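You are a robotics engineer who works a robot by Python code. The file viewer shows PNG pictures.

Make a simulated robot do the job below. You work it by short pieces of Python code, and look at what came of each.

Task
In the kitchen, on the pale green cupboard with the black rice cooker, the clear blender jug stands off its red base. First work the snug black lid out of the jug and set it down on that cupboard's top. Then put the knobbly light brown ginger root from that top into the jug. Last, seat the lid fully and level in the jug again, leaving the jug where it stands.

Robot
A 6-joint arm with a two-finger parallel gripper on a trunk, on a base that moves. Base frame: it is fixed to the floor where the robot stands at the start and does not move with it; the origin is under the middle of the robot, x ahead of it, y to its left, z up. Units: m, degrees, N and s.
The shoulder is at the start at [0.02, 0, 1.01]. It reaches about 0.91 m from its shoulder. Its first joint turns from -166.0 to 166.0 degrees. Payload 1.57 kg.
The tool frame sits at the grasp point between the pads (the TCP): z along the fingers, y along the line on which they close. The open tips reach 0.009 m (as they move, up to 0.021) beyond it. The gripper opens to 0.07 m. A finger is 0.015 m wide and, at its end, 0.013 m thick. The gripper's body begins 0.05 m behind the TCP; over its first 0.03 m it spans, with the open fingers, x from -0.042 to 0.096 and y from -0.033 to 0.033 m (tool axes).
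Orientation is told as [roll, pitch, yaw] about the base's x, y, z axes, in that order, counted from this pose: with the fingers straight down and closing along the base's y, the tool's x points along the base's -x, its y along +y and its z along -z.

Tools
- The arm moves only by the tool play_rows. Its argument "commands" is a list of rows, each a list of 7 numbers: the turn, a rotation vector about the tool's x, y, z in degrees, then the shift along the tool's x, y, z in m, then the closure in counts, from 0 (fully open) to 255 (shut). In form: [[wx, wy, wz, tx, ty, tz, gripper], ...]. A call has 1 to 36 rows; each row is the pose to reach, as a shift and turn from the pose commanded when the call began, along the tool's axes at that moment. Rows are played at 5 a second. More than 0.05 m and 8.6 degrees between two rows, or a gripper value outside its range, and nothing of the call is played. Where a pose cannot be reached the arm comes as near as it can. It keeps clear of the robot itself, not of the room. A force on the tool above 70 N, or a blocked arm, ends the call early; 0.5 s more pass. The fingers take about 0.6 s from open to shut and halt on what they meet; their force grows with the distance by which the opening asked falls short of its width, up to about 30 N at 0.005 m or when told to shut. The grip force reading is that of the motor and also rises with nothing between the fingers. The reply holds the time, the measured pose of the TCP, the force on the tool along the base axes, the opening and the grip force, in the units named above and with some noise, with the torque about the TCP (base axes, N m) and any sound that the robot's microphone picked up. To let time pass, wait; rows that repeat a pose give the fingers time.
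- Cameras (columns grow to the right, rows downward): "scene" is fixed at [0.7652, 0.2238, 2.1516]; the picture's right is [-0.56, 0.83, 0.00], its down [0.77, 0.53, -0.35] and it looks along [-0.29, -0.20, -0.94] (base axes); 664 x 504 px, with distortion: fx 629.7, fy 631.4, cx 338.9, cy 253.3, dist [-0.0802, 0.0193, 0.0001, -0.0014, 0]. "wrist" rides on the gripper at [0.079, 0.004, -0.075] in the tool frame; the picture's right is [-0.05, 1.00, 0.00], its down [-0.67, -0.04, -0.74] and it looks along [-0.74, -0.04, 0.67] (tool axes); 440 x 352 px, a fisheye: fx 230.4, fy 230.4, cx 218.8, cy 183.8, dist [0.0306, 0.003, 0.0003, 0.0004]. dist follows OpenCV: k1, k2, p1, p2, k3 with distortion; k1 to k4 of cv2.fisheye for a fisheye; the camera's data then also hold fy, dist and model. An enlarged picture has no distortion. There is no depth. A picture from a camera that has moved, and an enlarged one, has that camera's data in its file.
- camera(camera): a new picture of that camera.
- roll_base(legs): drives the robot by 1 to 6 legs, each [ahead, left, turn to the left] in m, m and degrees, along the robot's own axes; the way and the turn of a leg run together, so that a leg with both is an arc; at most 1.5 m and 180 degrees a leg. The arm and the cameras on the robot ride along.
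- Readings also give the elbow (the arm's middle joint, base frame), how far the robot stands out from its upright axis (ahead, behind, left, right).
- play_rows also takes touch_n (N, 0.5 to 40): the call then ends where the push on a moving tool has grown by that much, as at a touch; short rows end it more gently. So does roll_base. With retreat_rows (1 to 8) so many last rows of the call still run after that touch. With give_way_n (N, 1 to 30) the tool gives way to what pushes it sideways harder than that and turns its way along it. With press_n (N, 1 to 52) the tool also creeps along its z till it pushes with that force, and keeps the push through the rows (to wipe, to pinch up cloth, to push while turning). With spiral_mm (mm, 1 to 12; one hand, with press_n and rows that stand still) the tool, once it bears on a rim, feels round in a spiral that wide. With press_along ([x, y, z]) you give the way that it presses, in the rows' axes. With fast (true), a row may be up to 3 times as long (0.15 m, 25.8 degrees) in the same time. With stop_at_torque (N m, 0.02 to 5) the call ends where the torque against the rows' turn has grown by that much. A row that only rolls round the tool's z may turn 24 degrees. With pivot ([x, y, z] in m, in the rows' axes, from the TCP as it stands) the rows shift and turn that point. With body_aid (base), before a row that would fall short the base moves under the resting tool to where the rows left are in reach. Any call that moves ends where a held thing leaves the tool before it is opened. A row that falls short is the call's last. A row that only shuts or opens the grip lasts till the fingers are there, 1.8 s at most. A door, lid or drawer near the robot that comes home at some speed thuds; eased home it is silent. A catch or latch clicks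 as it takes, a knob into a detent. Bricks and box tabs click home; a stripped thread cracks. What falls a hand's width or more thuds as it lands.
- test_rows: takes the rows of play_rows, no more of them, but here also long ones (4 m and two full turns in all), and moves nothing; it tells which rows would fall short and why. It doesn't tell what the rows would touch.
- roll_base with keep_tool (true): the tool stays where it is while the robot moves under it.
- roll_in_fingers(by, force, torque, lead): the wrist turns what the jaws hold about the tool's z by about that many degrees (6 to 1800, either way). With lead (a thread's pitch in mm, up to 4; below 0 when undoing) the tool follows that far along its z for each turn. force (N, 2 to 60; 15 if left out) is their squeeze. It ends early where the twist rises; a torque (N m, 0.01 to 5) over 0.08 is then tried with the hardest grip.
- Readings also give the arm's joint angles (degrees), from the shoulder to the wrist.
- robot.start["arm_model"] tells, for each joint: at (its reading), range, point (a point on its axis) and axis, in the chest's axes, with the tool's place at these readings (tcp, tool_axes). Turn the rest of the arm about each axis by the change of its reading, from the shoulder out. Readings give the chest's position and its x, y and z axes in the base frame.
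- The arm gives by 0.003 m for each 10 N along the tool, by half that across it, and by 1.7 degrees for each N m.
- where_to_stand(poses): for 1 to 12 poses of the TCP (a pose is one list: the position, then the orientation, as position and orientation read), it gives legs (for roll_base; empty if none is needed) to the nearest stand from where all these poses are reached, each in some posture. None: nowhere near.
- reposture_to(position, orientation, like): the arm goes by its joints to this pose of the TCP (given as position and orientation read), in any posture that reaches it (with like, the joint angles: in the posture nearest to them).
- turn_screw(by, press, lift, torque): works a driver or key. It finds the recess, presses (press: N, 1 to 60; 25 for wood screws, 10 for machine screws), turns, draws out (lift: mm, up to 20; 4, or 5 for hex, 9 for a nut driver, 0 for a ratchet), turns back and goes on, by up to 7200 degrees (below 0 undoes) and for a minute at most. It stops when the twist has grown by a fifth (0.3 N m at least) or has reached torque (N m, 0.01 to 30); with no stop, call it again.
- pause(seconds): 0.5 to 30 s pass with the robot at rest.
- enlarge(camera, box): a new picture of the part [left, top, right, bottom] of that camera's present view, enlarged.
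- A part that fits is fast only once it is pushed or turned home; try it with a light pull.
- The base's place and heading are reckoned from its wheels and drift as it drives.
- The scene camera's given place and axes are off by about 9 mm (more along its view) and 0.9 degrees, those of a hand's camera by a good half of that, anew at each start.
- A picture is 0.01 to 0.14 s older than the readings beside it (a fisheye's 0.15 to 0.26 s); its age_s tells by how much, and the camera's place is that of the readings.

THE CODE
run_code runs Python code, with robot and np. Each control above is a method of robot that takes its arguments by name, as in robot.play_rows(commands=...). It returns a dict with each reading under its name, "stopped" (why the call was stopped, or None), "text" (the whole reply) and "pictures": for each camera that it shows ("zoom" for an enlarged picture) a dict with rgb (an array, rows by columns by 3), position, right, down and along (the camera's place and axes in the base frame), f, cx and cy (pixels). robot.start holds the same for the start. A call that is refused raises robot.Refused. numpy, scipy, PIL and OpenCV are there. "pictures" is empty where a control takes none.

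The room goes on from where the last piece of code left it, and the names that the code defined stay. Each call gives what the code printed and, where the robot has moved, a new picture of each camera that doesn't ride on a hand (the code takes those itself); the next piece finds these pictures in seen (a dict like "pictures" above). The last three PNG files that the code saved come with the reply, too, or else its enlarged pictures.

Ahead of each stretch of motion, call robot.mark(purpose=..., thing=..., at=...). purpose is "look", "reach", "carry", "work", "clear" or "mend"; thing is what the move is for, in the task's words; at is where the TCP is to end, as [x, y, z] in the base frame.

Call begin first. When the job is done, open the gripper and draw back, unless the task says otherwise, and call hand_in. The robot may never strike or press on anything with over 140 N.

Request:
begin()

```text
The code runs in /workdir/runs/start0.
t: 0.0
position: [0.3372, -0.219, 1.3011]
orientation: [-0.1, -0.3, 0.0]
wrist_force: [0.2, -0.8, 1.0]
torque: [0.0, 0.0, 0.0]
finger_gap: 0.0696
finger_force: 0.1
joint angles: [34.6, 1.3, 0.0, 74.9, 0.0, 103.8, -34.6]
elbow: [0.0573, -0.0276, 1.3713]
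robot x, y, heading: [-0.0002, -0.0007, -0.0]
stands out: [0.391, 0.325, 0.294, 0.285]
chest position: [0.0008, -0.0005, 1.0075]
chest axes: [[1.0, 0.0, -0.0007], [0.0, 1.0, -0.0001], [0.0007, 0.0001, 1.0]]
at 0 s; pictures: scene
```

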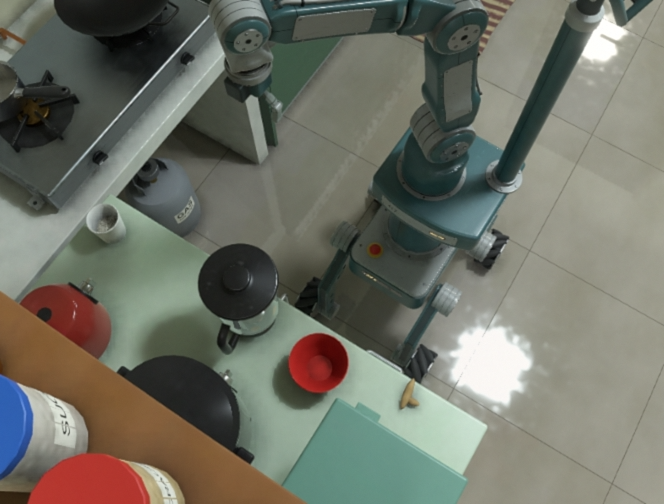

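```python
import json
from PIL import Image
s=robot.start
print({k:v for k,v in s.items() if k not in ('pictures',)})
print(s['pictures'].keys())
for k,v in s['pictures'].items(): print(k,{a:b for a,b in v.items() if a!='rgb'})
r=robot.enlarge(camera='scene',box=[170,220,330,370]); z1=r['pictures']['zoom']; Image.fromarray(z1['rgb']).save('z1.png')
print({a:b for a,b in z1.items() if a!='rgb'},z1['rgb'].shape)
r=robot.enlarge(camera='scene',box=[360,350,460,440]); z2=r['pictures']['zoom']; Image.fromarray(z2['rgb']).save('z2.png')
r=robot.camera(camera='wrist'); w0=r['pictures']['wrist']; Image.fromarray(w0['rgb']).resize((880,704)).save('w0.png')
print({a:b for a,b in w0.items() if a!='rgb'})
```

```text
{'stopped': None, 'text': 't: 0.0\nposition: [0.3372, -0.219, 1.3011]\norientation: [-0.1, -0.3, 0.0]\nwrist_force: [0.2, -0.8, 1.0]\ntorque: [0.0, 0.0, 0.0]\nfinger_gap: 0.0696\nfinger_force: 0.1\njoint angles: [34.6, 1.3, 0.0, 74.9, 0.0, 103.8, -34.6]\nelbow: [0.0573, -0.0276, 1.3713]\nrobot x, y, heading: [-0.0002, -0.0007, -0.0]\nstands out: [0.391, 0.325, 0.294, 0.285]\nchest position: [0.0008, -0.0005, 1.0075]\nchest axes: [[1.0, 0.0, -0.0007], [0.0, 1.0, -0.0001], [0.0007, 0.0001, 1.0]]', 't': 0.0, 'position': [0.3372, -0.219, 1.3011], 'orientation': [-0.1, -0.3, 0.0], 'wrist_force': [0.2, -0.8, 1.0], 'torque': [0.0, 0.0, 0.0], 'finger_gap': 0.0696, 'finger_force': 0.1, 'joint angles': [34.6, 1.3, 0.0, 74.9, 0.0, 103.8, -34.6], 'elbow': [0.0573, -0.0276, 1.3713], 'robot x, y, heading': [-0.0002, -0.0007, -0.0], 'stands out': [0.391, 0.325, 0.294, 0.285], 'chest position': [0.0008, -0.0005, 1.0075], 'chest axes': [[1.0, 0.0, -0.0007], [0.0, 1.0, -0.0001], [0.0007, 0.0001, 1.0]], 'arm_model': {'at': [34.64, 1.26, 0.0, 74.88, 0.04, 103.75, -34.62], 'range': [[-164.0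, 164.0], [-84.0, 118.0], [0.0, 0.0], [2.0, 147.0], [-164.0, 164.0], [-115.0, 115.0], [-172.0, 172.0]], 'point': [[0.0194, 0.0, -0.1664], [0.0193, -0.0001, 0.0011], [0.0212, -0.0014, 0.1098], [0.0569, -0.0262, 0.3624], [0.1408, -0.0842, 0.4268], [0.3351, -0.2185, 0.4852], [0.3353, -0.2185, 0.4152]], 'axis': [[0.0007, 0.0001, -1.0], [0.5684, 0.8228, 0.0004], [0.0, 0.0, 0.0], [0.5684, 0.8228, 0.0004], [0.7986, -0.5519, 0.2401], [0.5683, 0.8229, 0.0011], [0.0026, -0.0004, -1.0]], 'slides': [False, False, False, False, False, False, False], 'tcp': [0.3356, -0.2186, 0.2941], 'tool_axes': [[-1.0, 0.0002, -0.0026], [0.0002, 1.0, -0.0004], [0.0026, -0.0004, -1.0]]}}
dict_keys(['scene', 'wrist'])
scene {'position': array([0.7652, 0.2238, 2.1516]), 'right': array([-0.5632,  0.8263,  0.    ]), 'down': array([ 0.7728,  0.5268, -0.3538]), 'along': array([-0.2924, -0.1993, -0.9353]), 'f': 629.7, 'cx': 338.9, 'cy': 253.3, 'fy': 631.4, 'dist': array([-0.0802,  0.0193,  0.0001, -0.0014,  0.    ]), 'model': 'radial', 'age_s': 0.098}
wrist {'position': array([ 0.259 , -0.2138,  1.3779]), 'right': array([ 5.380e-02,  9.986e-01, -9.000e-04]), 'down': array([ 0.6652, -0.0351,  0.7458]), 'along': array([ 0.7447, -0.0407, -0.6661]), 'f': 230.4, 'cx': 218.8, 'cy': 183.8, 'fy': 230.4, 'dist': array([0.0306, 0.003 , 0.0003, 0.0004]), 'model': 'fisheye', 'age_s': 0.213}
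{'position': array([0.7652, 0.2238, 2.1516]), 'right': array([-0.5632,  0.8263,  0.    ]), 'down': array([ 0.7728,  0.5268, -0.3538]), 'along': array([-0.2924, -0.1993, -0.9353]), 'f': 2108.6, 'cx': 631.7, 'cy': 111.6, 'age_s': 0.098} (504, 664, 3)
{'position': array([ 0.259 , -0.2138,  1.3779]), 'right': array([ 5.380e-02,  9.986e-01, -9.000e-04]), 'down': array([ 0.6652, -0.0351,  0.7458]), 'along': array([ 0.7447, -0.0407, -0.6661]), 'f': 230.4, 'cx': 218.8, 'cy': 183.8, 'fy': 230.4, 'dist': array([0.0306, 0.003 , 0.0003, 0.0004]), 'model': 'fisheye', 'age_s': 0.213}
at 0 s; pictures: z1.png, z2.png, w0.png
```

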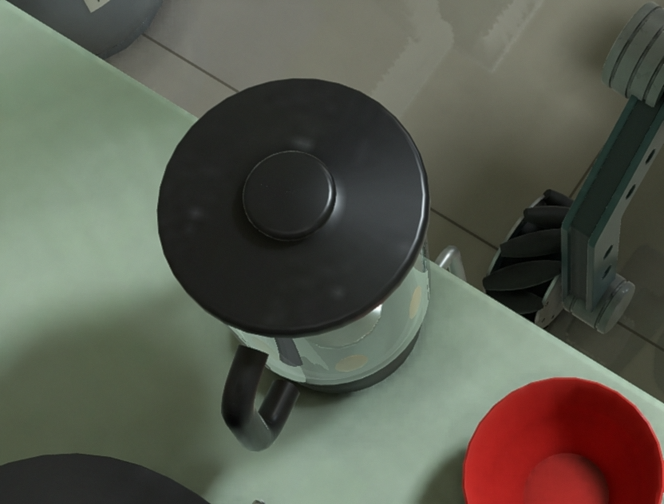

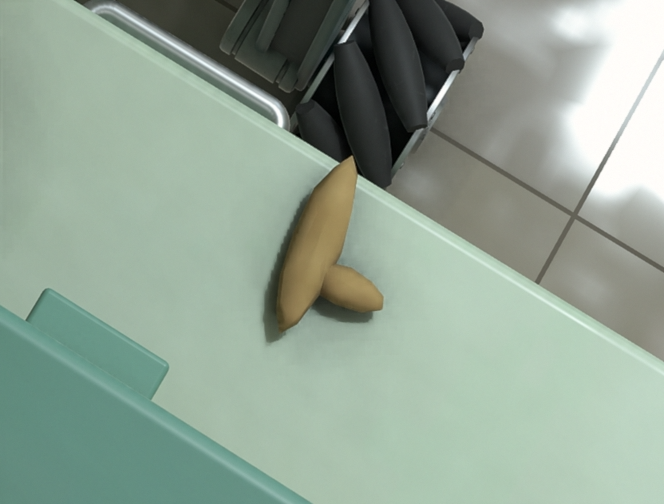

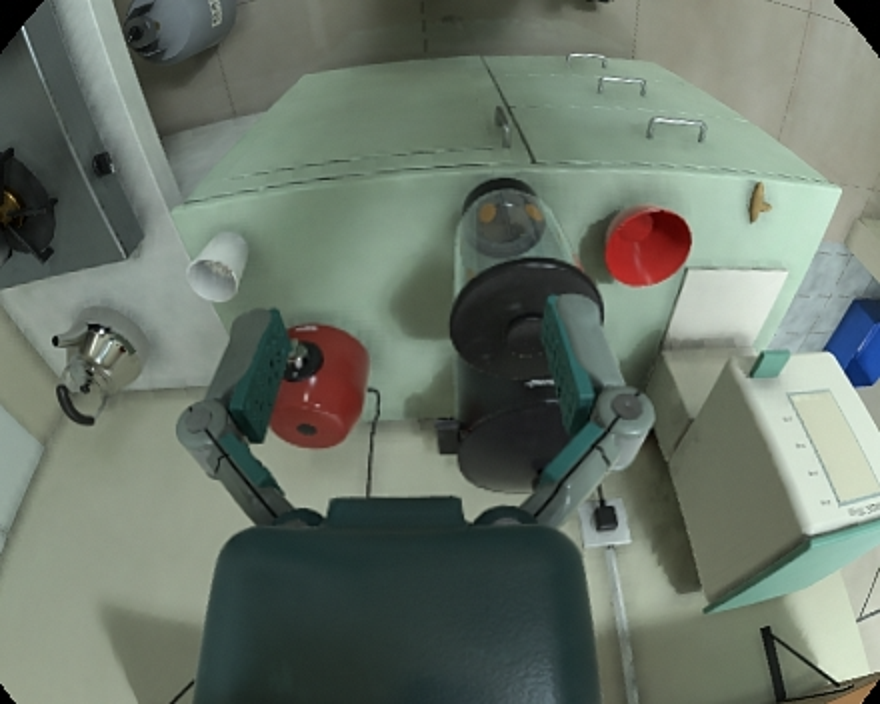

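```python
import cv2
from scipy.spatial.transform import Rotation as Rot
def ray(c,u,v):
    K=np.array([[c['f'],0,c['cx']],[0,c.get('fy',c['f']),c['cy']],[0,0,1.]])
    p=np.array([[[u,v]]],float)
    m=c.get('model')
    if m=='fisheye': q=cv2.fisheye.undistortPoints(p,K,np.array(c['dist'],float))[0,0]
    elif m=='radial': q=cv2.undistortPoints(p,K,np.array(c['dist'],float))[0,0]
    else: q=[(u-c['cx'])/c['f'],(v-c['cy'])/c.get('fy',c['f'])]
    d=np.array(c['right'])*q[0]+np.array(c['down'])*q[1]+np.array(c['along'])
    return np.array(c['position'],float),d/np.linalg.norm(d)
def proj(c,P):
    P=np.atleast_2d(np.array(P,float))-c['position']
    Q=np.stack([P@c['right'],P@c['down'],P@c['along']],1)
    K=np.array([[c['f'],0,c['cx']],[0,c.get('fy',c['f']),c['cy']],[0,0,1.]])
    m=c.get('model')
    if m=='fisheye':
        r=np.hypot(Q[:,0],Q[:,1]); th=np.arctan2(r,Q[:,2]); k=c['dist']
        td=th*(1+k[0]*th**2+k[1]*th**4+k[2]*th**6+k[3]*th**8)
        return np.stack([K[0,0]*td*Q[:,0]/r+K[0,2],K[1,1]*td*Q[:,1]/r+K[1,2]],1)
    d=np.array(c['dist'],float) if m=='radial' else np.zeros(5)
    return cv2.projectPoints(Q,np.zeros(3),np.zeros(3),K,d)[0][:,0]
def tri(*rs):
    A=np.zeros((3,3));b=np.zeros(3)
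    for o,d in rs:
        M=np.eye(3)-np.outer(d,d);A+=M;b+=M@o
    p=np.linalg.solve(A,b)
    return p,[np.linalg.norm(np.cross(p-o,d)) for o,d in rs]
def onz(c,u,v,z):
    o,d=ray(c,u,v); return o+d*(z-o[2])/d[2]
def zoom(cam,box,name):
    z=robot.enlarge(camera=cam,box=box)['pictures']['zoom']; Image.fromarray(z['rgb']).save(name); return z
np.set_printoptions(precision=4,suppress=True)
s0=s['pictures']['scene']
wz1=zoom('wrist',[205,80,325,200],'wz1.png')
wz2=zoom('wrist',[345,70,430,135],'wz2.png')
sz3=zoom('scene',[0,160,340,460],'sz3.png')
print('corner R',tri(ray(s0,487,427),ray(w0,420.5,93.5)))
print('corner L',tri(ray(s0,112,194),ray(w0,86,105)))
print('ginger',tri(ray(z2,312,245),ray(w0,378.5,101.5)))
print(wz1['rgb'].shape)
```

```text
corner R (array([0.491 , 0.4103, 0.8189]), [np.float64(0.0017295634160550647), np.float64(0.001729563416055044)])
corner L (array([ 0.5221, -0.6113,  0.8063]), [np.float64(0.012726169040554467), np.float64(0.012726169040554739)])
ginger (array([0.5307, 0.2352, 0.8367]), [np.float64(0.001230308890442578), np.float64(0.0012303088904425889)])
(440, 440, 3)
at 0 s; pictures: wz1.png, wz2.png, sz3.png
```

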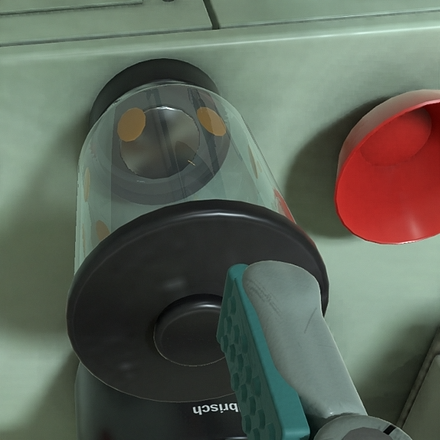

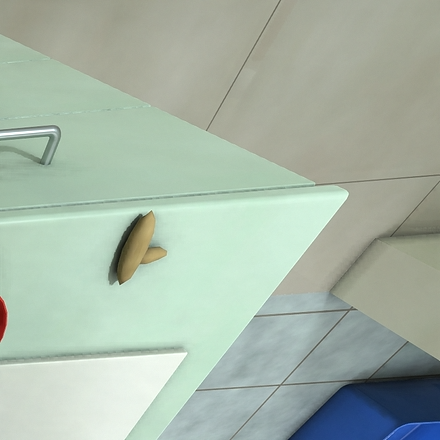

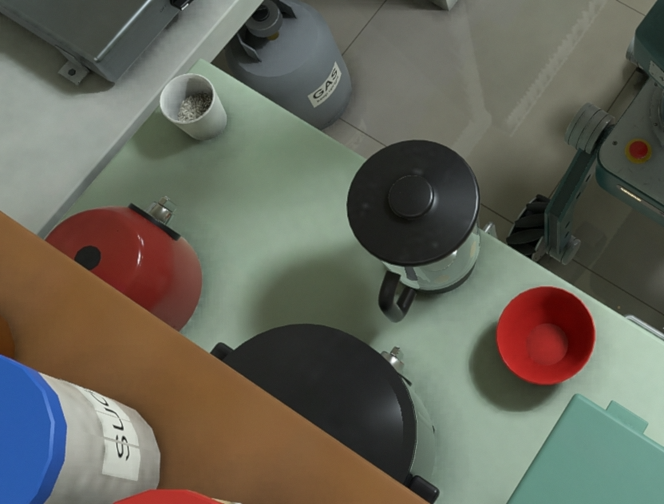

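```python
from scipy.optimize import least_squares
def fitcirc(obs,x0,fixz=None):
    def res(x):
        out=[]
        for c,pts in obs:
            for u,v in pts:
                p=onz(c,u,v,x[2] if fixz is None else fixz)
                out.append(np.hypot(p[0]-x[0],p[1]-x[1])-x[3])
        return out
    r=least_squares(res,x0); return r.x,np.std(r.fun)
def circ(x,n=72):
    a=np.linspace(0,2*np.pi,n); return np.stack([x[0]+x[3]*np.cos(a),x[1]+x[3]*np.sin(a),np.full(n,x[2])],1)
def overlay(c,curves,name,sc=2):
    im=cv2.resize(c['rgb'],None,fx=sc,fy=sc,interpolation=cv2.INTER_CUBIC).copy()
    cols=[(255,0,0),(0,255,0),(0,160,255),(255,255,0),(255,0,255)]
    for i,P in enumerate(curves):
        for p in proj(c,P):
            if np.all(np.abs(p)<5000): cv2.circle(im,(int(round((p[0]+.5)*sc-.5)),int(round((p[1]+.5)*sc-.5))),1,cols[i%5],-1)
    Image.fromarray(im).save(name)
lid,e=fitcirc([(z1,[(300,78),(158,205),(200,116),(175,272),(228,321),(290,334),(370,308),(415,255),(428,200),(396,122),(350,88)]),(wz1,[(200,203),(140,214),(90,258),(68,315),(85,365),(130,394),(190,401),(270,217),(310,250),(327,290)])],[0.55,-0.12,1.05,0.07])
print(lid,e)
knob,e=fitcirc([(z1,[(289,151),(243,195),(287,238),(332,195),(257,163),(321,163),(256,227),(319,227)]),(wz1,[(157,335),(170,312),(200,302),(170,358),(200,366)])],[0.55,-0.12,1.08,0.025])
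print(knob,e)
print('tips',tri(ray(z2,351,156),ray(wz2,153,211)),tri(ray(z2,282,330),ray(wz2,121,284)),tri(ray(z2,382,302),ray(wz2,167,252)))
print('corner',tri(ray(s0,487,427),ray(wz2,348,193)))
print('bowl',fitcirc([(sz3,[(546,286),(497,335),(546,385),(595,335),(511,300),(581,370)]),(wz1,[(335,200),(345,160),(400,243),(350,232),(385,108),(430,90)])],[0.55,0.05,.9,0.055]))
for z in (0.82,0.83): print('base',fitcirc([(z1,[(300,389),(335,393),(375,382),(405,360),(418,335)]),(wz1,[(92,108),(110,78),(160,58),(200,70),(216,90)])],[0.55,-0.12,z,0.05],fixz=z))
overlay(z1,[circ(lid),circ(knob)],'o1.png',1);overlay(wz1,[circ(lid),circ(knob)],'o2.png')
```

```text
[ 0.5706 -0.1396  1.0468  0.0766] 0.0037594545709391455
[ 0.5707 -0.1371  1.0636  0.0261] 0.0019790528421698276
tips (array([0.4945, 0.2297, 0.837 ]), [np.float64(0.00111969384341163), np.float64(0.001119693843411622)]) (array([0.5646, 0.2415, 0.8366]), [np.float64(0.00045221539824486466), np.float64(0.00045221539824490185)]) (array([0.5343, 0.2673, 0.8361]), [np.float64(0.00042182945804423213), np.float64(0.00042182945804432586)])
corner (array([0.493 , 0.4089, 0.8241]), [np.float64(0.000660848995265819), np.float64(0.0006608489952660254)])
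bowl (array([0.5865, 0.0513, 0.8831, 0.0632]), np.float64(0.0028931188213526682))
base (array([ 0.5734, -0.1423,  0.82  ,  0.0554]), np.float64(0.001646912128851654))
base (array([ 0.5729, -0.1427,  0.83  ,  0.0581]), np.float64(0.001996295054465503))
at 0 s; pictures: o1.png, o2.png
```

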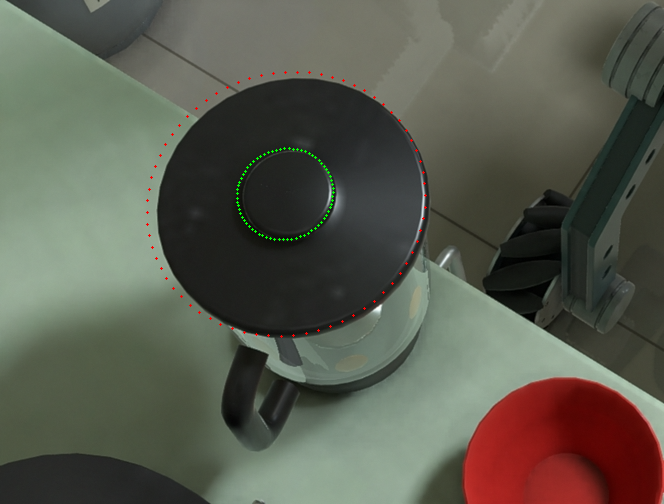

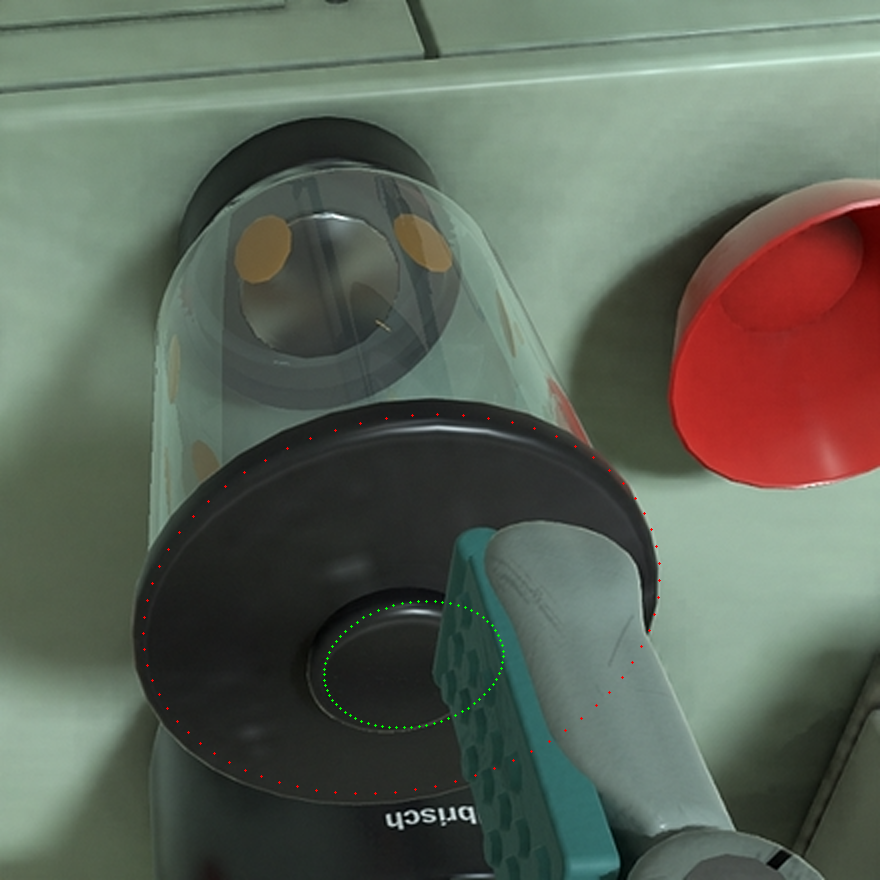

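```python
R0=np.diag([-1.,1,-1])
def Rof(o): return Rot.from_euler('xyz',o,degrees=True).as_matrix()@R0
def oof(R): return Rot.from_matrix(R@R0.T).as_euler('xyz',degrees=True)
last=s
cmdP=np.array(s['position']);cmdR=Rof(s['orientation'])
def torows(poses):
    return [list(map(float,[*Rot.from_matrix(cmdR.T@R).as_rotvec(degrees=True),*(cmdR.T@(np.array(p)-cmdP)),g])) for p,R,g in poses]
def show(r):
    print({k:r[k] for k in ('t','position','orientation','wrist_force','torque','finger_gap','finger_force','stopped') if k in r})
    ex=[l for l in r['text'].split('\n') if l.split(':')[0] not in ('t','position','orientation','wrist_force','torque','finger_gap','finger_force','elbow','robot x, y, heading','stands out','chest position','chest axes')]
    print('  ',ex)
def play(poses,**kw):
    global cmdP,cmdR,last
    r=robot.play_rows(commands=torows(poses),**kw); last=r
    if r['stopped'] or 'press_n' in kw or 'give_way_n' in kw: cmdP=np.array(r['position']);cmdR=Rof(r['orientation'])
    else: cmdP=np.array(poses[-1][0],float);cmdR=poses[-1][1]
    show(r); return r
from scipy.interpolate import PchipInterpolator
def path(way,o1,g0,g1=None,v=0.03,nmin=3,wmax=6):
    # smooth path through way points, eased at both ends
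    pts=np.array([cmdP]+[np.array(w,float) for w in way]); d=np.r_[0,np.cumsum(np.linalg.norm(np.diff(pts,axis=0),axis=1)+1e-6)]
    f=PchipInterpolator(d/d[-1],pts); R1=Rof(o1); rv=Rot.from_matrix(cmdR.T@R1).as_rotvec()
    n=int(max(nmin,np.ceil(1.5*d[-1]/v),np.ceil(1.5*np.degrees(np.linalg.norm(rv))/wmax)))
    g1=g0 if g1 is None else g1
    out=[]
    for i in range(1,n+1):
        t=i/n; u=t*t*(3-2*t)
        out.append((f(u),cmdR@Rot.from_rotvec(rv*u).as_matrix(),g0+(g1-g0)*u))
    return out
print('disp',tri(ray(s0,337,398),ray(w0,404,268.5)))
for z in (1.5,1.6,1.7): print('shelf',onz(s0,0,292,z),onz(s0,305,503,z))
print('red base',tri(ray(sz3,87,258),ray(w0,153.5,214.5)), 'knob',tri(ray(sz3,163,208),ray(w0,148,175)))
print('cup',tri(ray(sz3,187,98),ray(w0,106,140)))
print('cooker handle',tri(ray(sz3,222,350),ray(w0,224,219)))
print('edge',onz(s0,200,249,0.822),onz(s0,112,194,0.822),onz(s0,340,334,0.822))
for P in ([0.571,-0.14,1.06],[0.6,-0.36,0.86],[0.52,0.235,0.835],[0.571,-0.14,1.16]):
    print(robot.test_rows(commands=torows([(P,Rof([0,0,0]),0)]))['text'])
g=zoom('scene',[190,10,320,160],'g.png')
```

```text
disp (array([0.6679, 0.1526, 1.2668]), [np.float64(0.0014561575150666103), np.float64(0.0014561575150666168)])
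shelf [ 0.8097 -0.1983  1.5   ] [0.794  0.2037 1.5   ]
shelf [ 0.8029 -0.1336  1.6   ] [0.7896 0.2068 1.6   ]
shelf [ 0.796  -0.0688  1.7   ] [0.7852 0.2099 1.7   ]
red base (array([ 0.828 , -0.4391,  0.9826]), [np.float64(0.009701176776533505), np.float64(0.009701176776533258)]) knob (array([ 0.7303, -0.4456,  0.907 ]), [np.float64(0.007980350832715758), np.float64(0.007980350832715739)])
cup (array([ 0.5958, -0.5338,  0.8955]), [np.float64(0.011279214888472637), np.float64(0.011279214888472817)])
cooker handle (array([ 0.8207, -0.2233,  1.0095]), [np.float64(0.00663159160710559), np.float64(0.006631591607105561)])
edge [ 0.5185 -0.3259  0.822 ] [ 0.528  -0.5869  0.822 ] [0.5015 0.047  0.822 ]
every row is in reach
every row is in reach
every row is in reach
every row is in reach
at 0 s; pictures: scene, g.png
```

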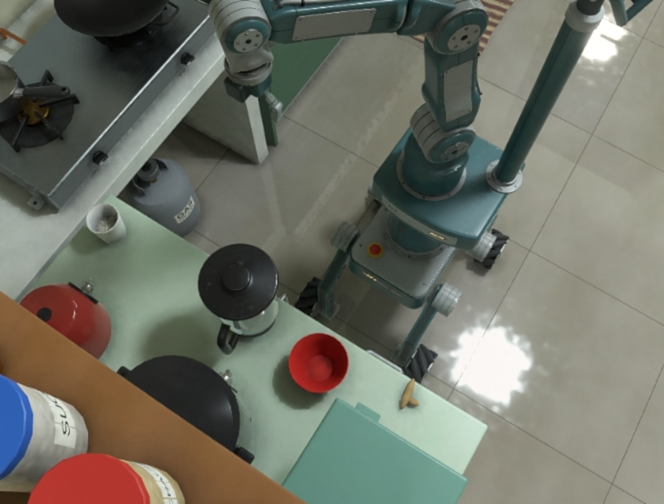

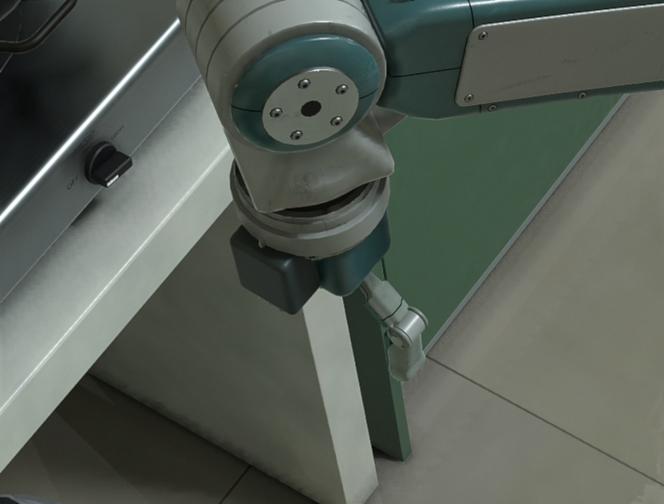

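```python
robot.mark(purpose='reach',thing='black lid',at=[0.571,-0.14,1.065])
r=play(path([[0.47,-0.175,1.24],[0.562,-0.143,1.125]],[0,0,0],0,v=0.04))
w1=robot.camera(camera='wrist')['pictures']['wrist']
overlay(w1,[circ(lid),circ(knob)],'w1.png')
wz3=zoom('wrist',[130,60,310,230],'wz3.png')
sz4=zoom('scene',[150,190,330,370],'sz4.png')
```

```text
{'t': 3.5, 'position': [0.561, -0.1429, 1.1256], 'orientation': [0.0, 0.1, 0.0], 'wrist_force': [0.2, -1.2, -0.1], 'torque': [-0.02, -0.02, -0.01], 'finger_gap': 0.0696, 'finger_force': 0.1, 'stopped': None}
   ['joint angles: [14.8, 27.2, 0.0, 68.3, -0.1, 84.6, -14.8]', "joints allow a turn about the tool's z of: [180.0, -150.0]"]
at 4 s; pictures: scene, w1.png, wz3.png, sz4.png
```

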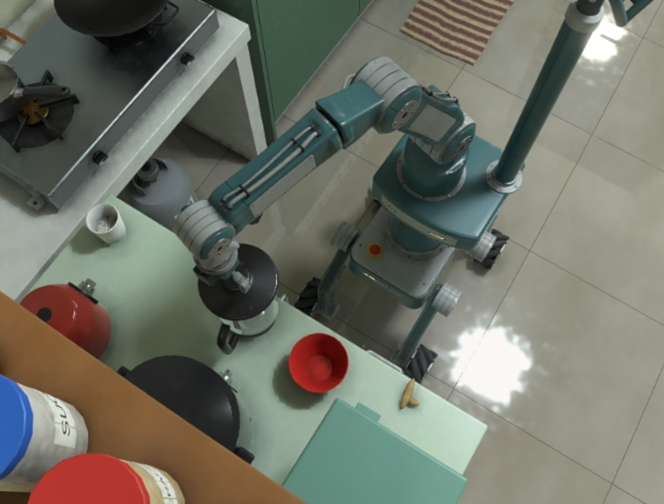

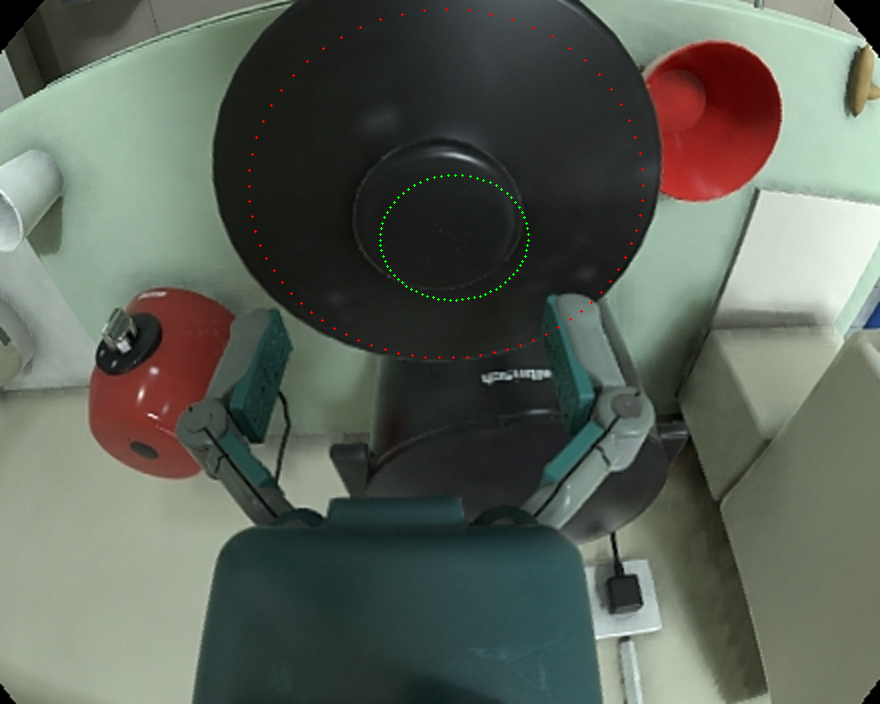

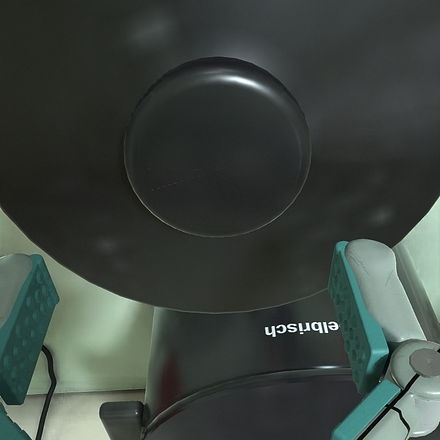

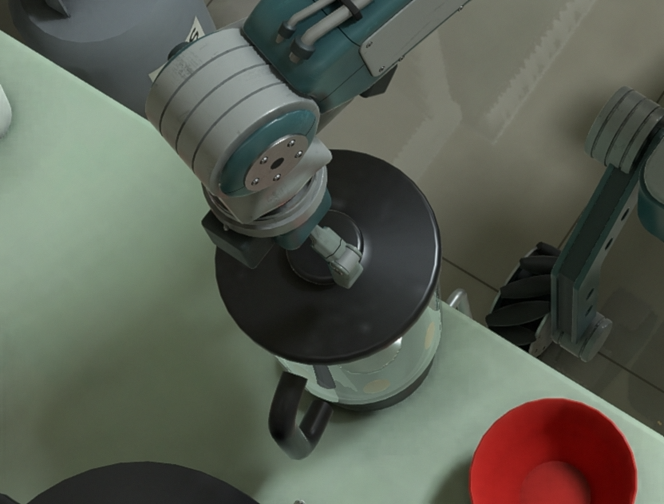

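```python
def h(pts): return [((u+.5)/2-.5,(v+.5)/2-.5) for u,v in pts]
L1=h([(213,160),(222,95),(250,40),(290,3),(585,3),(630,50),(655,110),(661,170),(650,225),(620,275),(222,225),(250,280),(320,338),(380,356),(440,361),(500,352)])
L0=h([(134,630),(150,700),(200,757),(270,790),(370,803),(450,797),(160,545),(659,570),(640,505)])
print(fitcirc([(w1,L1),(wz1,L0)],[0.56,-0.14,1.06,0.075]))
K1=[(124,155),(135,193),(170,224),(220,236),(270,222),(300,190),(311,150)]
K0=h([(308,670),(320,705),(350,725),(400,732),(440,725)])
print(fitcirc([(wz3,K1),(wz1,K0)],[0.56,-0.14,1.07,0.025]))
LS=[(300,78),(158,205),(200,116),(175,272),(228,321),(290,336),(370,310),(417,255),(430,200),(396,122),(350,88)]
KS=[(289,151),(243,195),(287,240),(335,195),(257,163),(321,163),(256,227),(321,229)]
for z in (1.05,1.06,1.07,1.08,1.09):
    print(z,'lid w1',fitcirc([(w1,L1)],[0.56,-0.14,z,0.075],z),'w0',fitcirc([(wz1,L0)],[0.56,-0.14,z,0.075],z)[0],'sc',fitcirc([(z1,LS)],[0.56,-0.14,z,0.075],z)[0])
    print(z,'knob w1',fitcirc([(wz3,K1)],[0.56,-0.14,z,0.025],z),'w0',fitcirc([(wz1,K0)],[0.56,-0.14,z,0.025],z)[0],'sc',fitcirc([(z1,KS)],[0.56,-0.14,z,0.025],z)[0])
Rm=Rof(last['orientation']);Pm=np.array(last['position'])
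def pads(P,R,gap):
    return [np.array([P+R@np.array([x,sg*gap/2,z]) for x in (-0.0075,0.0075) for z in np.linspace(-0.02,0.009,15)]) for sg in (-1,1)]
wz4=zoom('wrist',[80,120,340,270],'wz4.png')
overlay(wz4,pads(Pm,Rm,0.0696),'wz4.png',3)
sz5=zoom('scene',[205,245,275,305],'sz5.png')
overlay(sz5,pads(Pm,Rm,0.0696),'sz5.png',1)
overlay(g,pads(np.array(s['position']),Rof(s['orientation']),0.0696),'g.png',1)
```

```text
(array([ 0.5522, -0.1436,  1.0688,  0.0745]), np.float64(0.0012669616387193854))
(array([ 0.5545, -0.1423,  1.0797,  0.0262]), np.float64(0.0012033201526477286))
1.05 lid w1 (array([ 0.5615, -0.1436,  1.0407,  0.085 ]), np.float64(0.0009849522275235654)) w0 [ 0.5708 -0.1409  1.0505  0.0783] sc [ 0.5703 -0.1338  0.9381  0.0743]
1.05 knob w1 (array([ 0.5706, -0.1425,  1.0637,  0.0319]), np.float64(0.00018986503590758542)) w0 [ 0.5832 -0.1352  1.05    0.0306] sc [ 0.5677 -0.139   2.2485  0.0257]
1.06 lid w1 (array([ 0.5563, -0.1432,  2.2693,  0.0794]), np.float64(0.0009202803802488601)) w0 [ 0.5613 -0.1431  1.06    0.0759] sc [ 0.5721 -0.1306  1.06    0.0736]
1.06 knob w1 (array([ 0.5649, -0.1422,  1.051 ,  0.0298]), np.float64(0.00017739852009101596)) w0 [ 0.5733 -0.1376  1.0785  0.0297] sc [ 0.5695 -0.1357  1.06    0.0255]
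1.07 lid w1 (array([ 0.5512, -0.1428,  1.0783,  0.0739]), np.float64(0.0008556085330457317)) w0 [ 0.5518 -0.1453  1.0712  0.0735] sc [ 0.5738 -0.1273  1.07    0.0729]
1.07 knob w1 (array([ 0.5591, -0.1419,  1.07  ,  0.0277]), np.float64(0.00016493200417487828)) w0 [ 0.5634 -0.14    1.07    0.0287] sc [ 0.5712 -0.1324  1.07    0.0253]
1.08 lid w1 (array([ 0.546 , -0.1424,  1.0799,  0.0683]), np.float64(0.0007909366864739552)) w0 [ 0.5423 -0.1475  1.08    0.0711] sc [ 0.5756 -0.1241  1.08    0.0722]
1.08 knob w1 (array([ 0.5534, -0.1416,  1.08  ,  0.0256]), np.float64(0.0001524654883668284)) w0 [ 0.5535 -0.1424  1.08    0.0278] sc [ 0.573  -0.1291  1.0812  0.025 ]
1.09 lid w1 (array([ 0.5408, -0.142 ,  1.0876,  0.0627]), np.float64(0.0007262648394638245)) w0 [ 0.5328 -0.1498  1.0901  0.0687] sc [ 0.5774 -0.1209  1.09    0.0716]
1.09 knob w1 (array([ 0.5476, -0.1413,  1.09  ,  0.0235]), np.float64(0.00013999897254871535)) w0 [ 0.5436 -0.1448  1.0519  0.0269] sc [ 0.5748 -0.1258  1.0901  0.0248]
at 4 s; pictures: wz4.png, sz5.png, g.png
```

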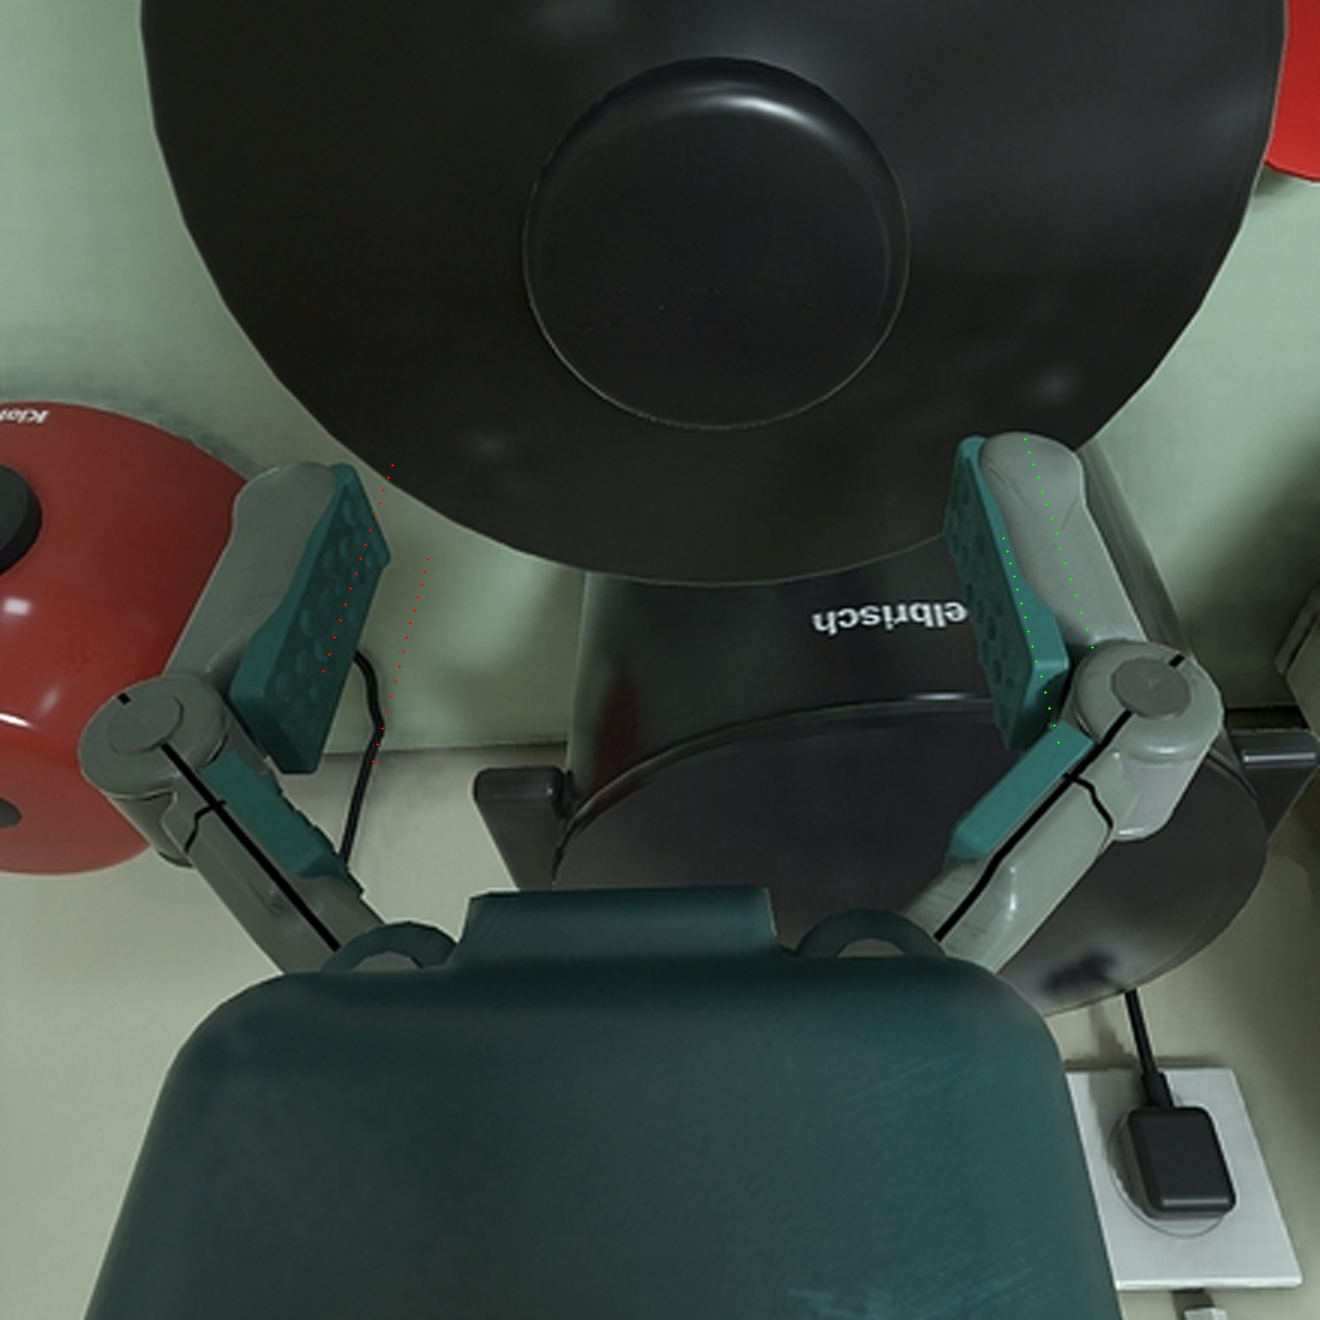

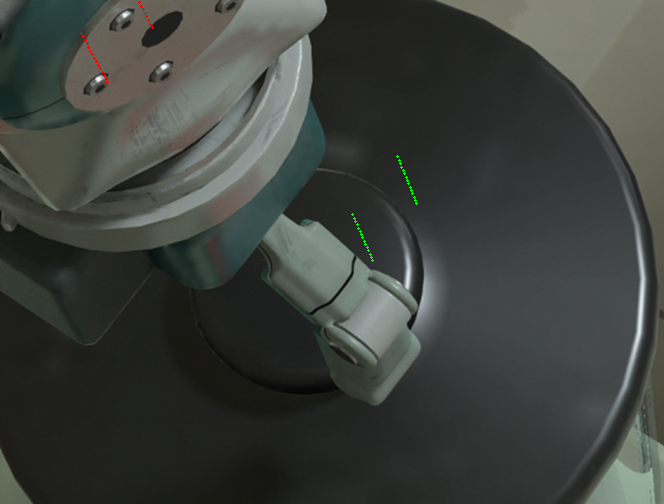

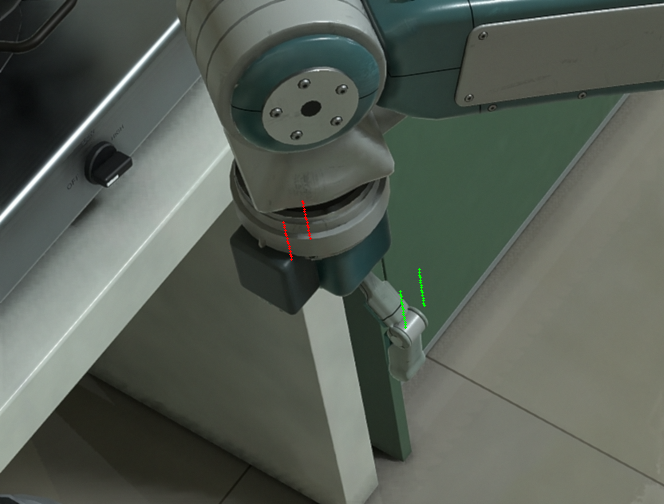

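```python
wz5=zoom('wrist',[400,10,440,70],'wz5.png')
wz6=zoom('wrist',[30,135,130,245],'wz6.png')
overlay(wz5,[],'wz5.png',2);overlay(wz6,[],'wz6.png',2)
sz6=zoom('scene',[10,260,130,360],'sz6.png')
```

```text
at 4 s; pictures: wz5.png, wz6.png, sz6.png
```

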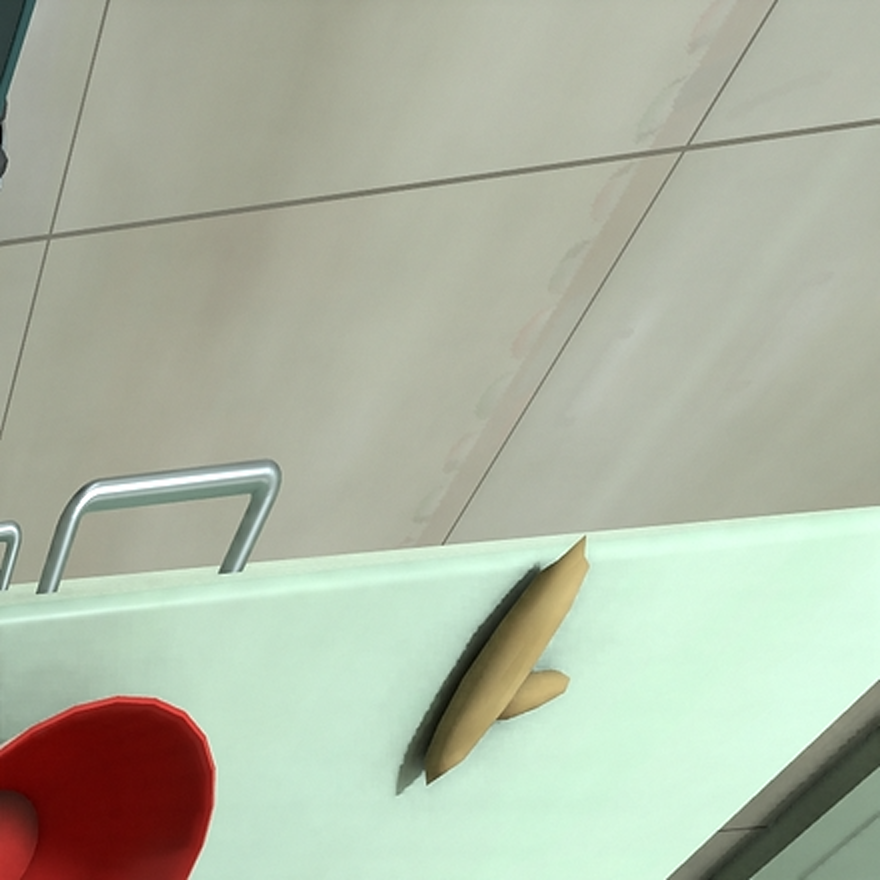

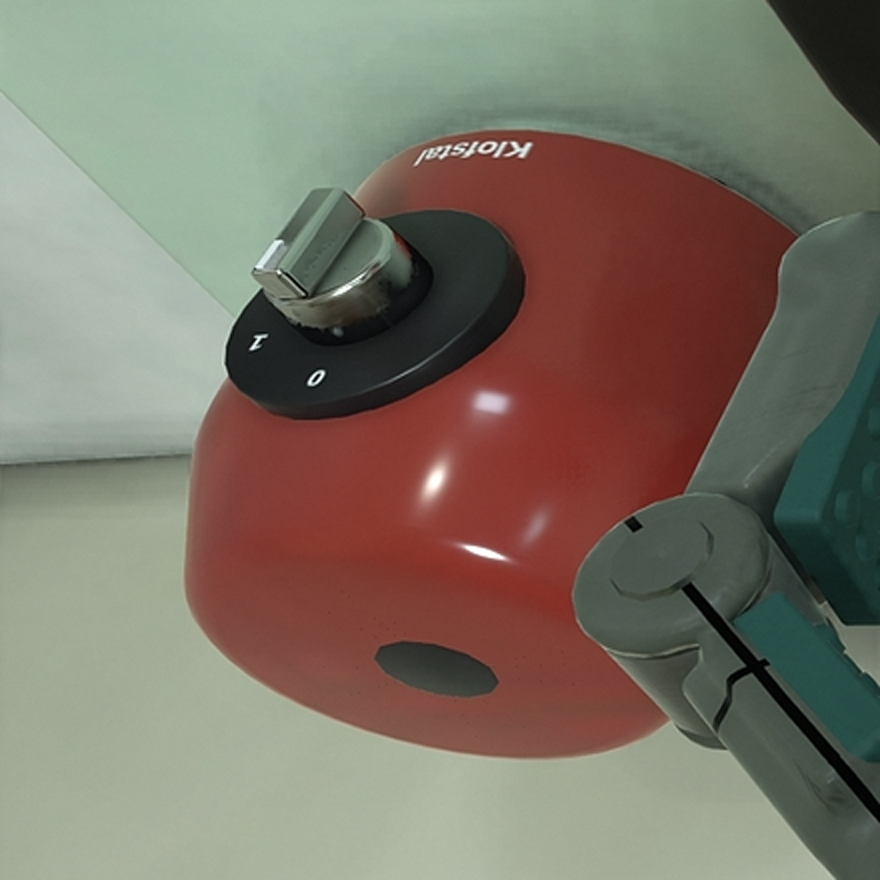

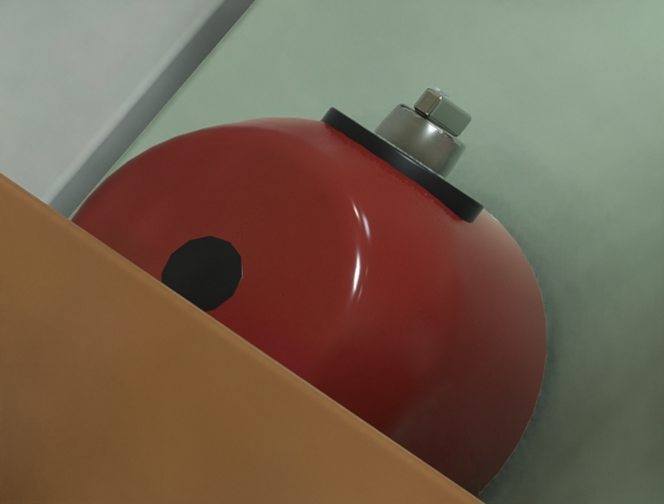

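```python
P0=np.array(s['position']);Rs0=Rof(s['orientation']);P1=Pm.copy();R1=Rm.copy()
def adj(c,x,Rt=None):
    c=dict(c)
    if Rt is None: dp=x[0:3];dR=Rot.from_rotvec(x[3:6]).as_matrix()
    else: dp=Rt@x[6:9];dR=Rot.from_rotvec(Rt@x[9:12]).as_matrix()
    c['position']=c['position']+dp
    for k in ('right','down','along'): c[k]=dR@c[k]
    return c
def h3(pts): return [((u+.5)/3-.5,(v+.5)/3-.5) for u,v in pts]
H=lambda u,v:h([(u,v)])[0]
pts={'gn':[(z2,None,(351,156)),(wz2,Rs0,(153,211)),(wz5,R1,H(584,537))],
 'gf':[(z2,None,(281,331)),(wz2,Rs0,(121,284)),(wz5,R1,H(428,784))],
 'gs':[(z2,None,(382,302)),(wz2,Rs0,(167,252)),(wz5,R1,H(569,682))],
 'rb':[(sz6,None,(202,274)),(w0,Rs0,H(307,429)),(wz6,R1,H(436,669))],
 'cR':[(s0,None,(487,427)),(wz2,Rs0,(348,193))],
 'cL':[(sz3,None,(201,59)),(w0,Rs0,H(172,210))],
 'disp':[(sz3,None,(577,394)),(w0,Rs0,H(808,537))]}
padobs=[((0.0075,-0.0348,0.009),h3([(352,466)])[0]),((-0.0075,-0.0348,0.009),h3([(390,555)])[0]),((0.0075,0.0348,0.009),h3([(962,438)])[0]),((-0.0075,0.0348,0.009),h3([(944,532)])[0])]
def angres(c,P,uv):
    o,d=ray(c,*uv); e=(P-o)/np.linalg.norm(P-o); return e-d
def resid(x,det=False):
    out=list(x[0:3]/0.008)+list(x[3:6]/0.012)+list(x[6:9]/0.004)+list(x[9:12]/0.007)
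    for k,obs in pts.items():
        cs=[(adj(c,x,Rt),uv) for c,Rt,uv in obs]; P,e=tri(*[ray(c,*uv) for c,uv in cs])
        if det: print(k,P,np.round(e,4))
        for c,uv in cs: out+=list(angres(c,P,uv)/0.003)
    c=adj(wz4,x,R1)
    for p,uv in padobs: out+=list(angres(c,P1+R1@np.array(p),uv)/np.array([0.012,0.004,0.012]))
    out+=list(angres(adj(sz5,x),P1+R1@np.array([0,0.047,0.007]),(398,375))/0.002)
    out+=list(angres(adj(g,x),P0+Rs0@np.array([0,0.047,0.007]),(413,371))/0.002)
    for cc,obs in ((x[12:16],[(w1,R1,L1),(wz1,Rs0,L0),(z1,None,LS)]),(x[16:20],[(wz3,R1,K1),(wz1,Rs0,K0),(z1,None,KS)])):
        for c,Rt,uvs in obs:
            c=adj(c,x,Rt)
            for uv in uvs:
                p=onz(c,*uv,cc[2]); out.append((np.hypot(*(p[:2]-cc[:2]))-cc[3])/0.002)
    out+=list((x[12:14]-x[16:18])/0.0007)
    return np.array(out)
x0=np.r_[np.zeros(12),0.552,-0.137,1.069,0.074,0.552,-0.137,1.08,0.025]
sol=least_squares(resid,x0,x_scale=0.01); X=sol.x
print(X[:3],np.degrees(X[3:6]),X[6:9],np.degrees(X[9:12]),X[12:16],X[16:20],np.sqrt(np.mean(sol.fun**2)))
resid(X,True)
print(np.sqrt(np.diag(np.linalg.inv(sol.jac.T@sol.jac))))
k=X[16:20]
b=dict(adj(wz3,X,R1)); b['rgb']=(255*(b['rgb']/255.)**0.55).astype(np.uint8)
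overlay(b,[circ(k),circ(k-[0,0,0.012,0])],'o1.png')
b=dict(adj(wz1,X,Rs0)); b['rgb']=(255*(b['rgb']/255.)**0.55).astype(np.uint8)
overlay(b,[circ(k),circ(k-[0,0,0.012,0]),circ(X[12:16]),circ([k[0],k[1],0.84,0.054])],'o2.png')
```

```text
[-0.0058 -0.0021 -0.0011] [-0.4106  0.8656 -0.5173] [ 0.0023  0.0047 -0.0033] [-0.4464  0.0441 -0.4387] [ 0.5484 -0.1359  1.074   0.0733] [ 0.5484 -0.1357  1.0879  0.025 ] 0.3895242891754848
gn [0.4763 0.2199 0.8689] [0.0002 0.0004 0.0004]
gf [0.5444 0.2316 0.8682] [0.0003 0.0006 0.0003]
gs [0.5146 0.2567 0.868 ] [0.0004 0.0008 0.001 ]
rb [ 0.7977 -0.4243  1.009 ] [0.0004 0.0012 0.0013]
cR [0.4758 0.3956 0.8538] [0.0003 0.0003]
cL [ 0.502  -0.5847  0.8513] [0.0004 0.0004]
disp [0.6484 0.1471 1.2759] [0.0008 0.0008]
[0.0061 0.0055 0.0048 0.0048 0.005  0.0045 0.0008 0.0004 0.0008 0.0043
 0.0025 0.0037 0.001  0.0007 0.0015 0.0006 0.0011 0.0007 0.0017 0.0006]
at 4 s; pictures: o1.png, o2.png
```

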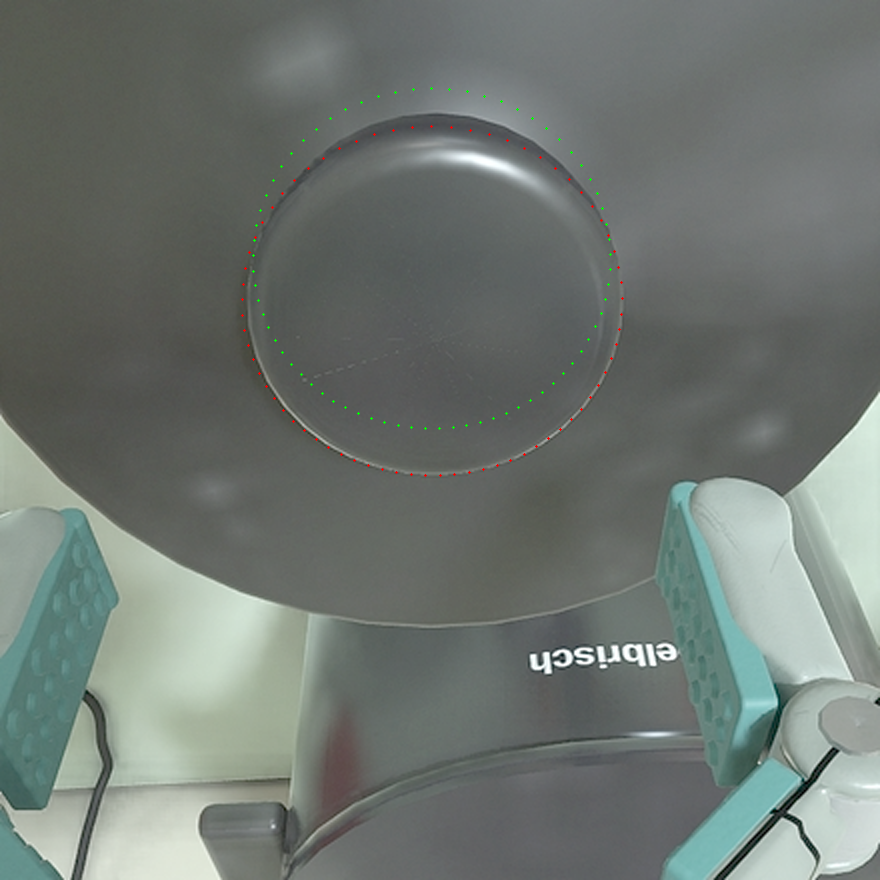

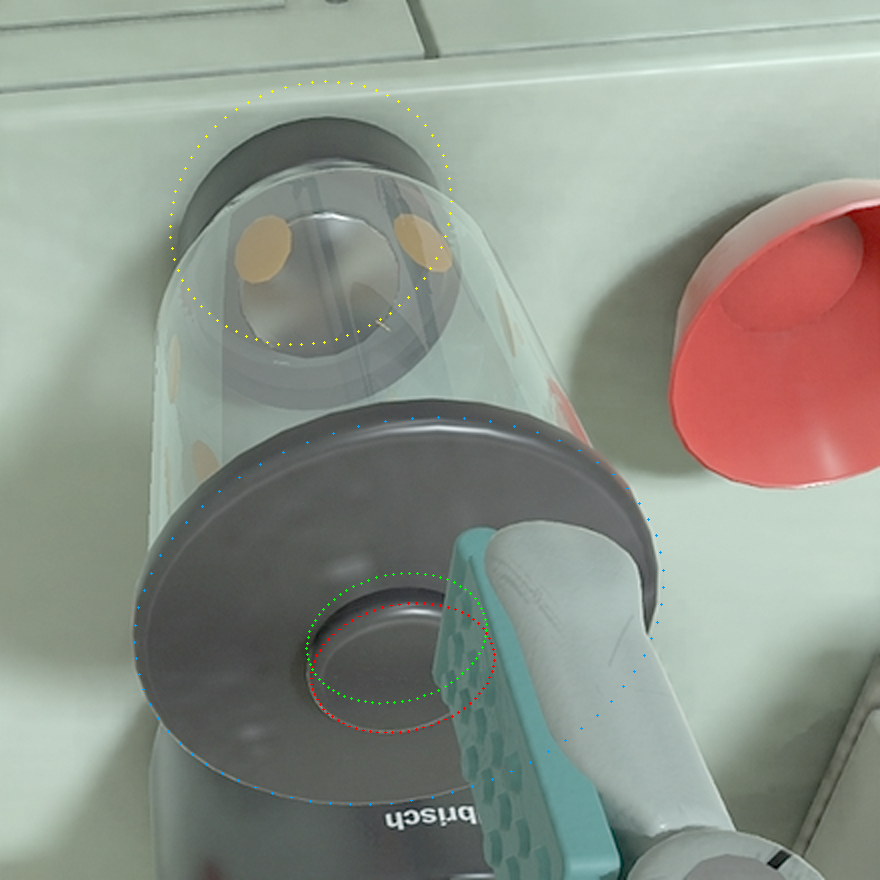

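```python
JX,JY=0.5484,-0.1358
robot.mark(purpose='reach',thing='black lid',at=[JX,JY,1.091])
cx_=JX+0.0008
ps=[([0.557,-0.140,1.121],R0,10),([0.552,-0.137,1.114],R0,20),([cx_,JY,1.106],R0,28),([cx_,JY,1.100],R0,28),([cx_,JY,1.096],R0,28),([cx_,JY,1.093],R0,28),([cx_,JY,1.091],R0,28)]
r=play(ps,touch_n=3)
def wcam(box=None):
    rr=robot.camera(camera='wrist') if box is None else robot.enlarge(camera='wrist',box=box)
    c=rr['pictures']['wrist' if box is None else 'zoom']; return adj(c,X,Rof(last['orientation']))
def scam(box): return adj(robot.enlarge(camera='scene',box=box)['pictures']['zoom'],X)
def gam(c,gm=0.6):
    b=dict(c); b['rgb']=(255*(b['rgb']/255.)**gm).astype(np.uint8); return b
w2=wcam([100,80,330,260])
overlay(gam(w2),[circ(k),circ(X[12:16])],'o1.png')
```

```text
{'t': 5.7, 'position': [0.5473, -0.1348, 1.0927], 'orientation': [-0.1, 0.4, -0.1], 'wrist_force': [-0.3, -0.2, 0.4], 'torque': [0.03, 0.02, -0.01], 'finger_gap': 0.0616, 'finger_force': 0.0, 'stopped': None}
   ['joint angles: [14.3, 24.7, 0.0, 77.5, -0.2, 78.1, -14.3]', "joints allow a turn about the tool's z of: [180.0, -150.0]"]
at 6 s; pictures: scene, o1.png
```

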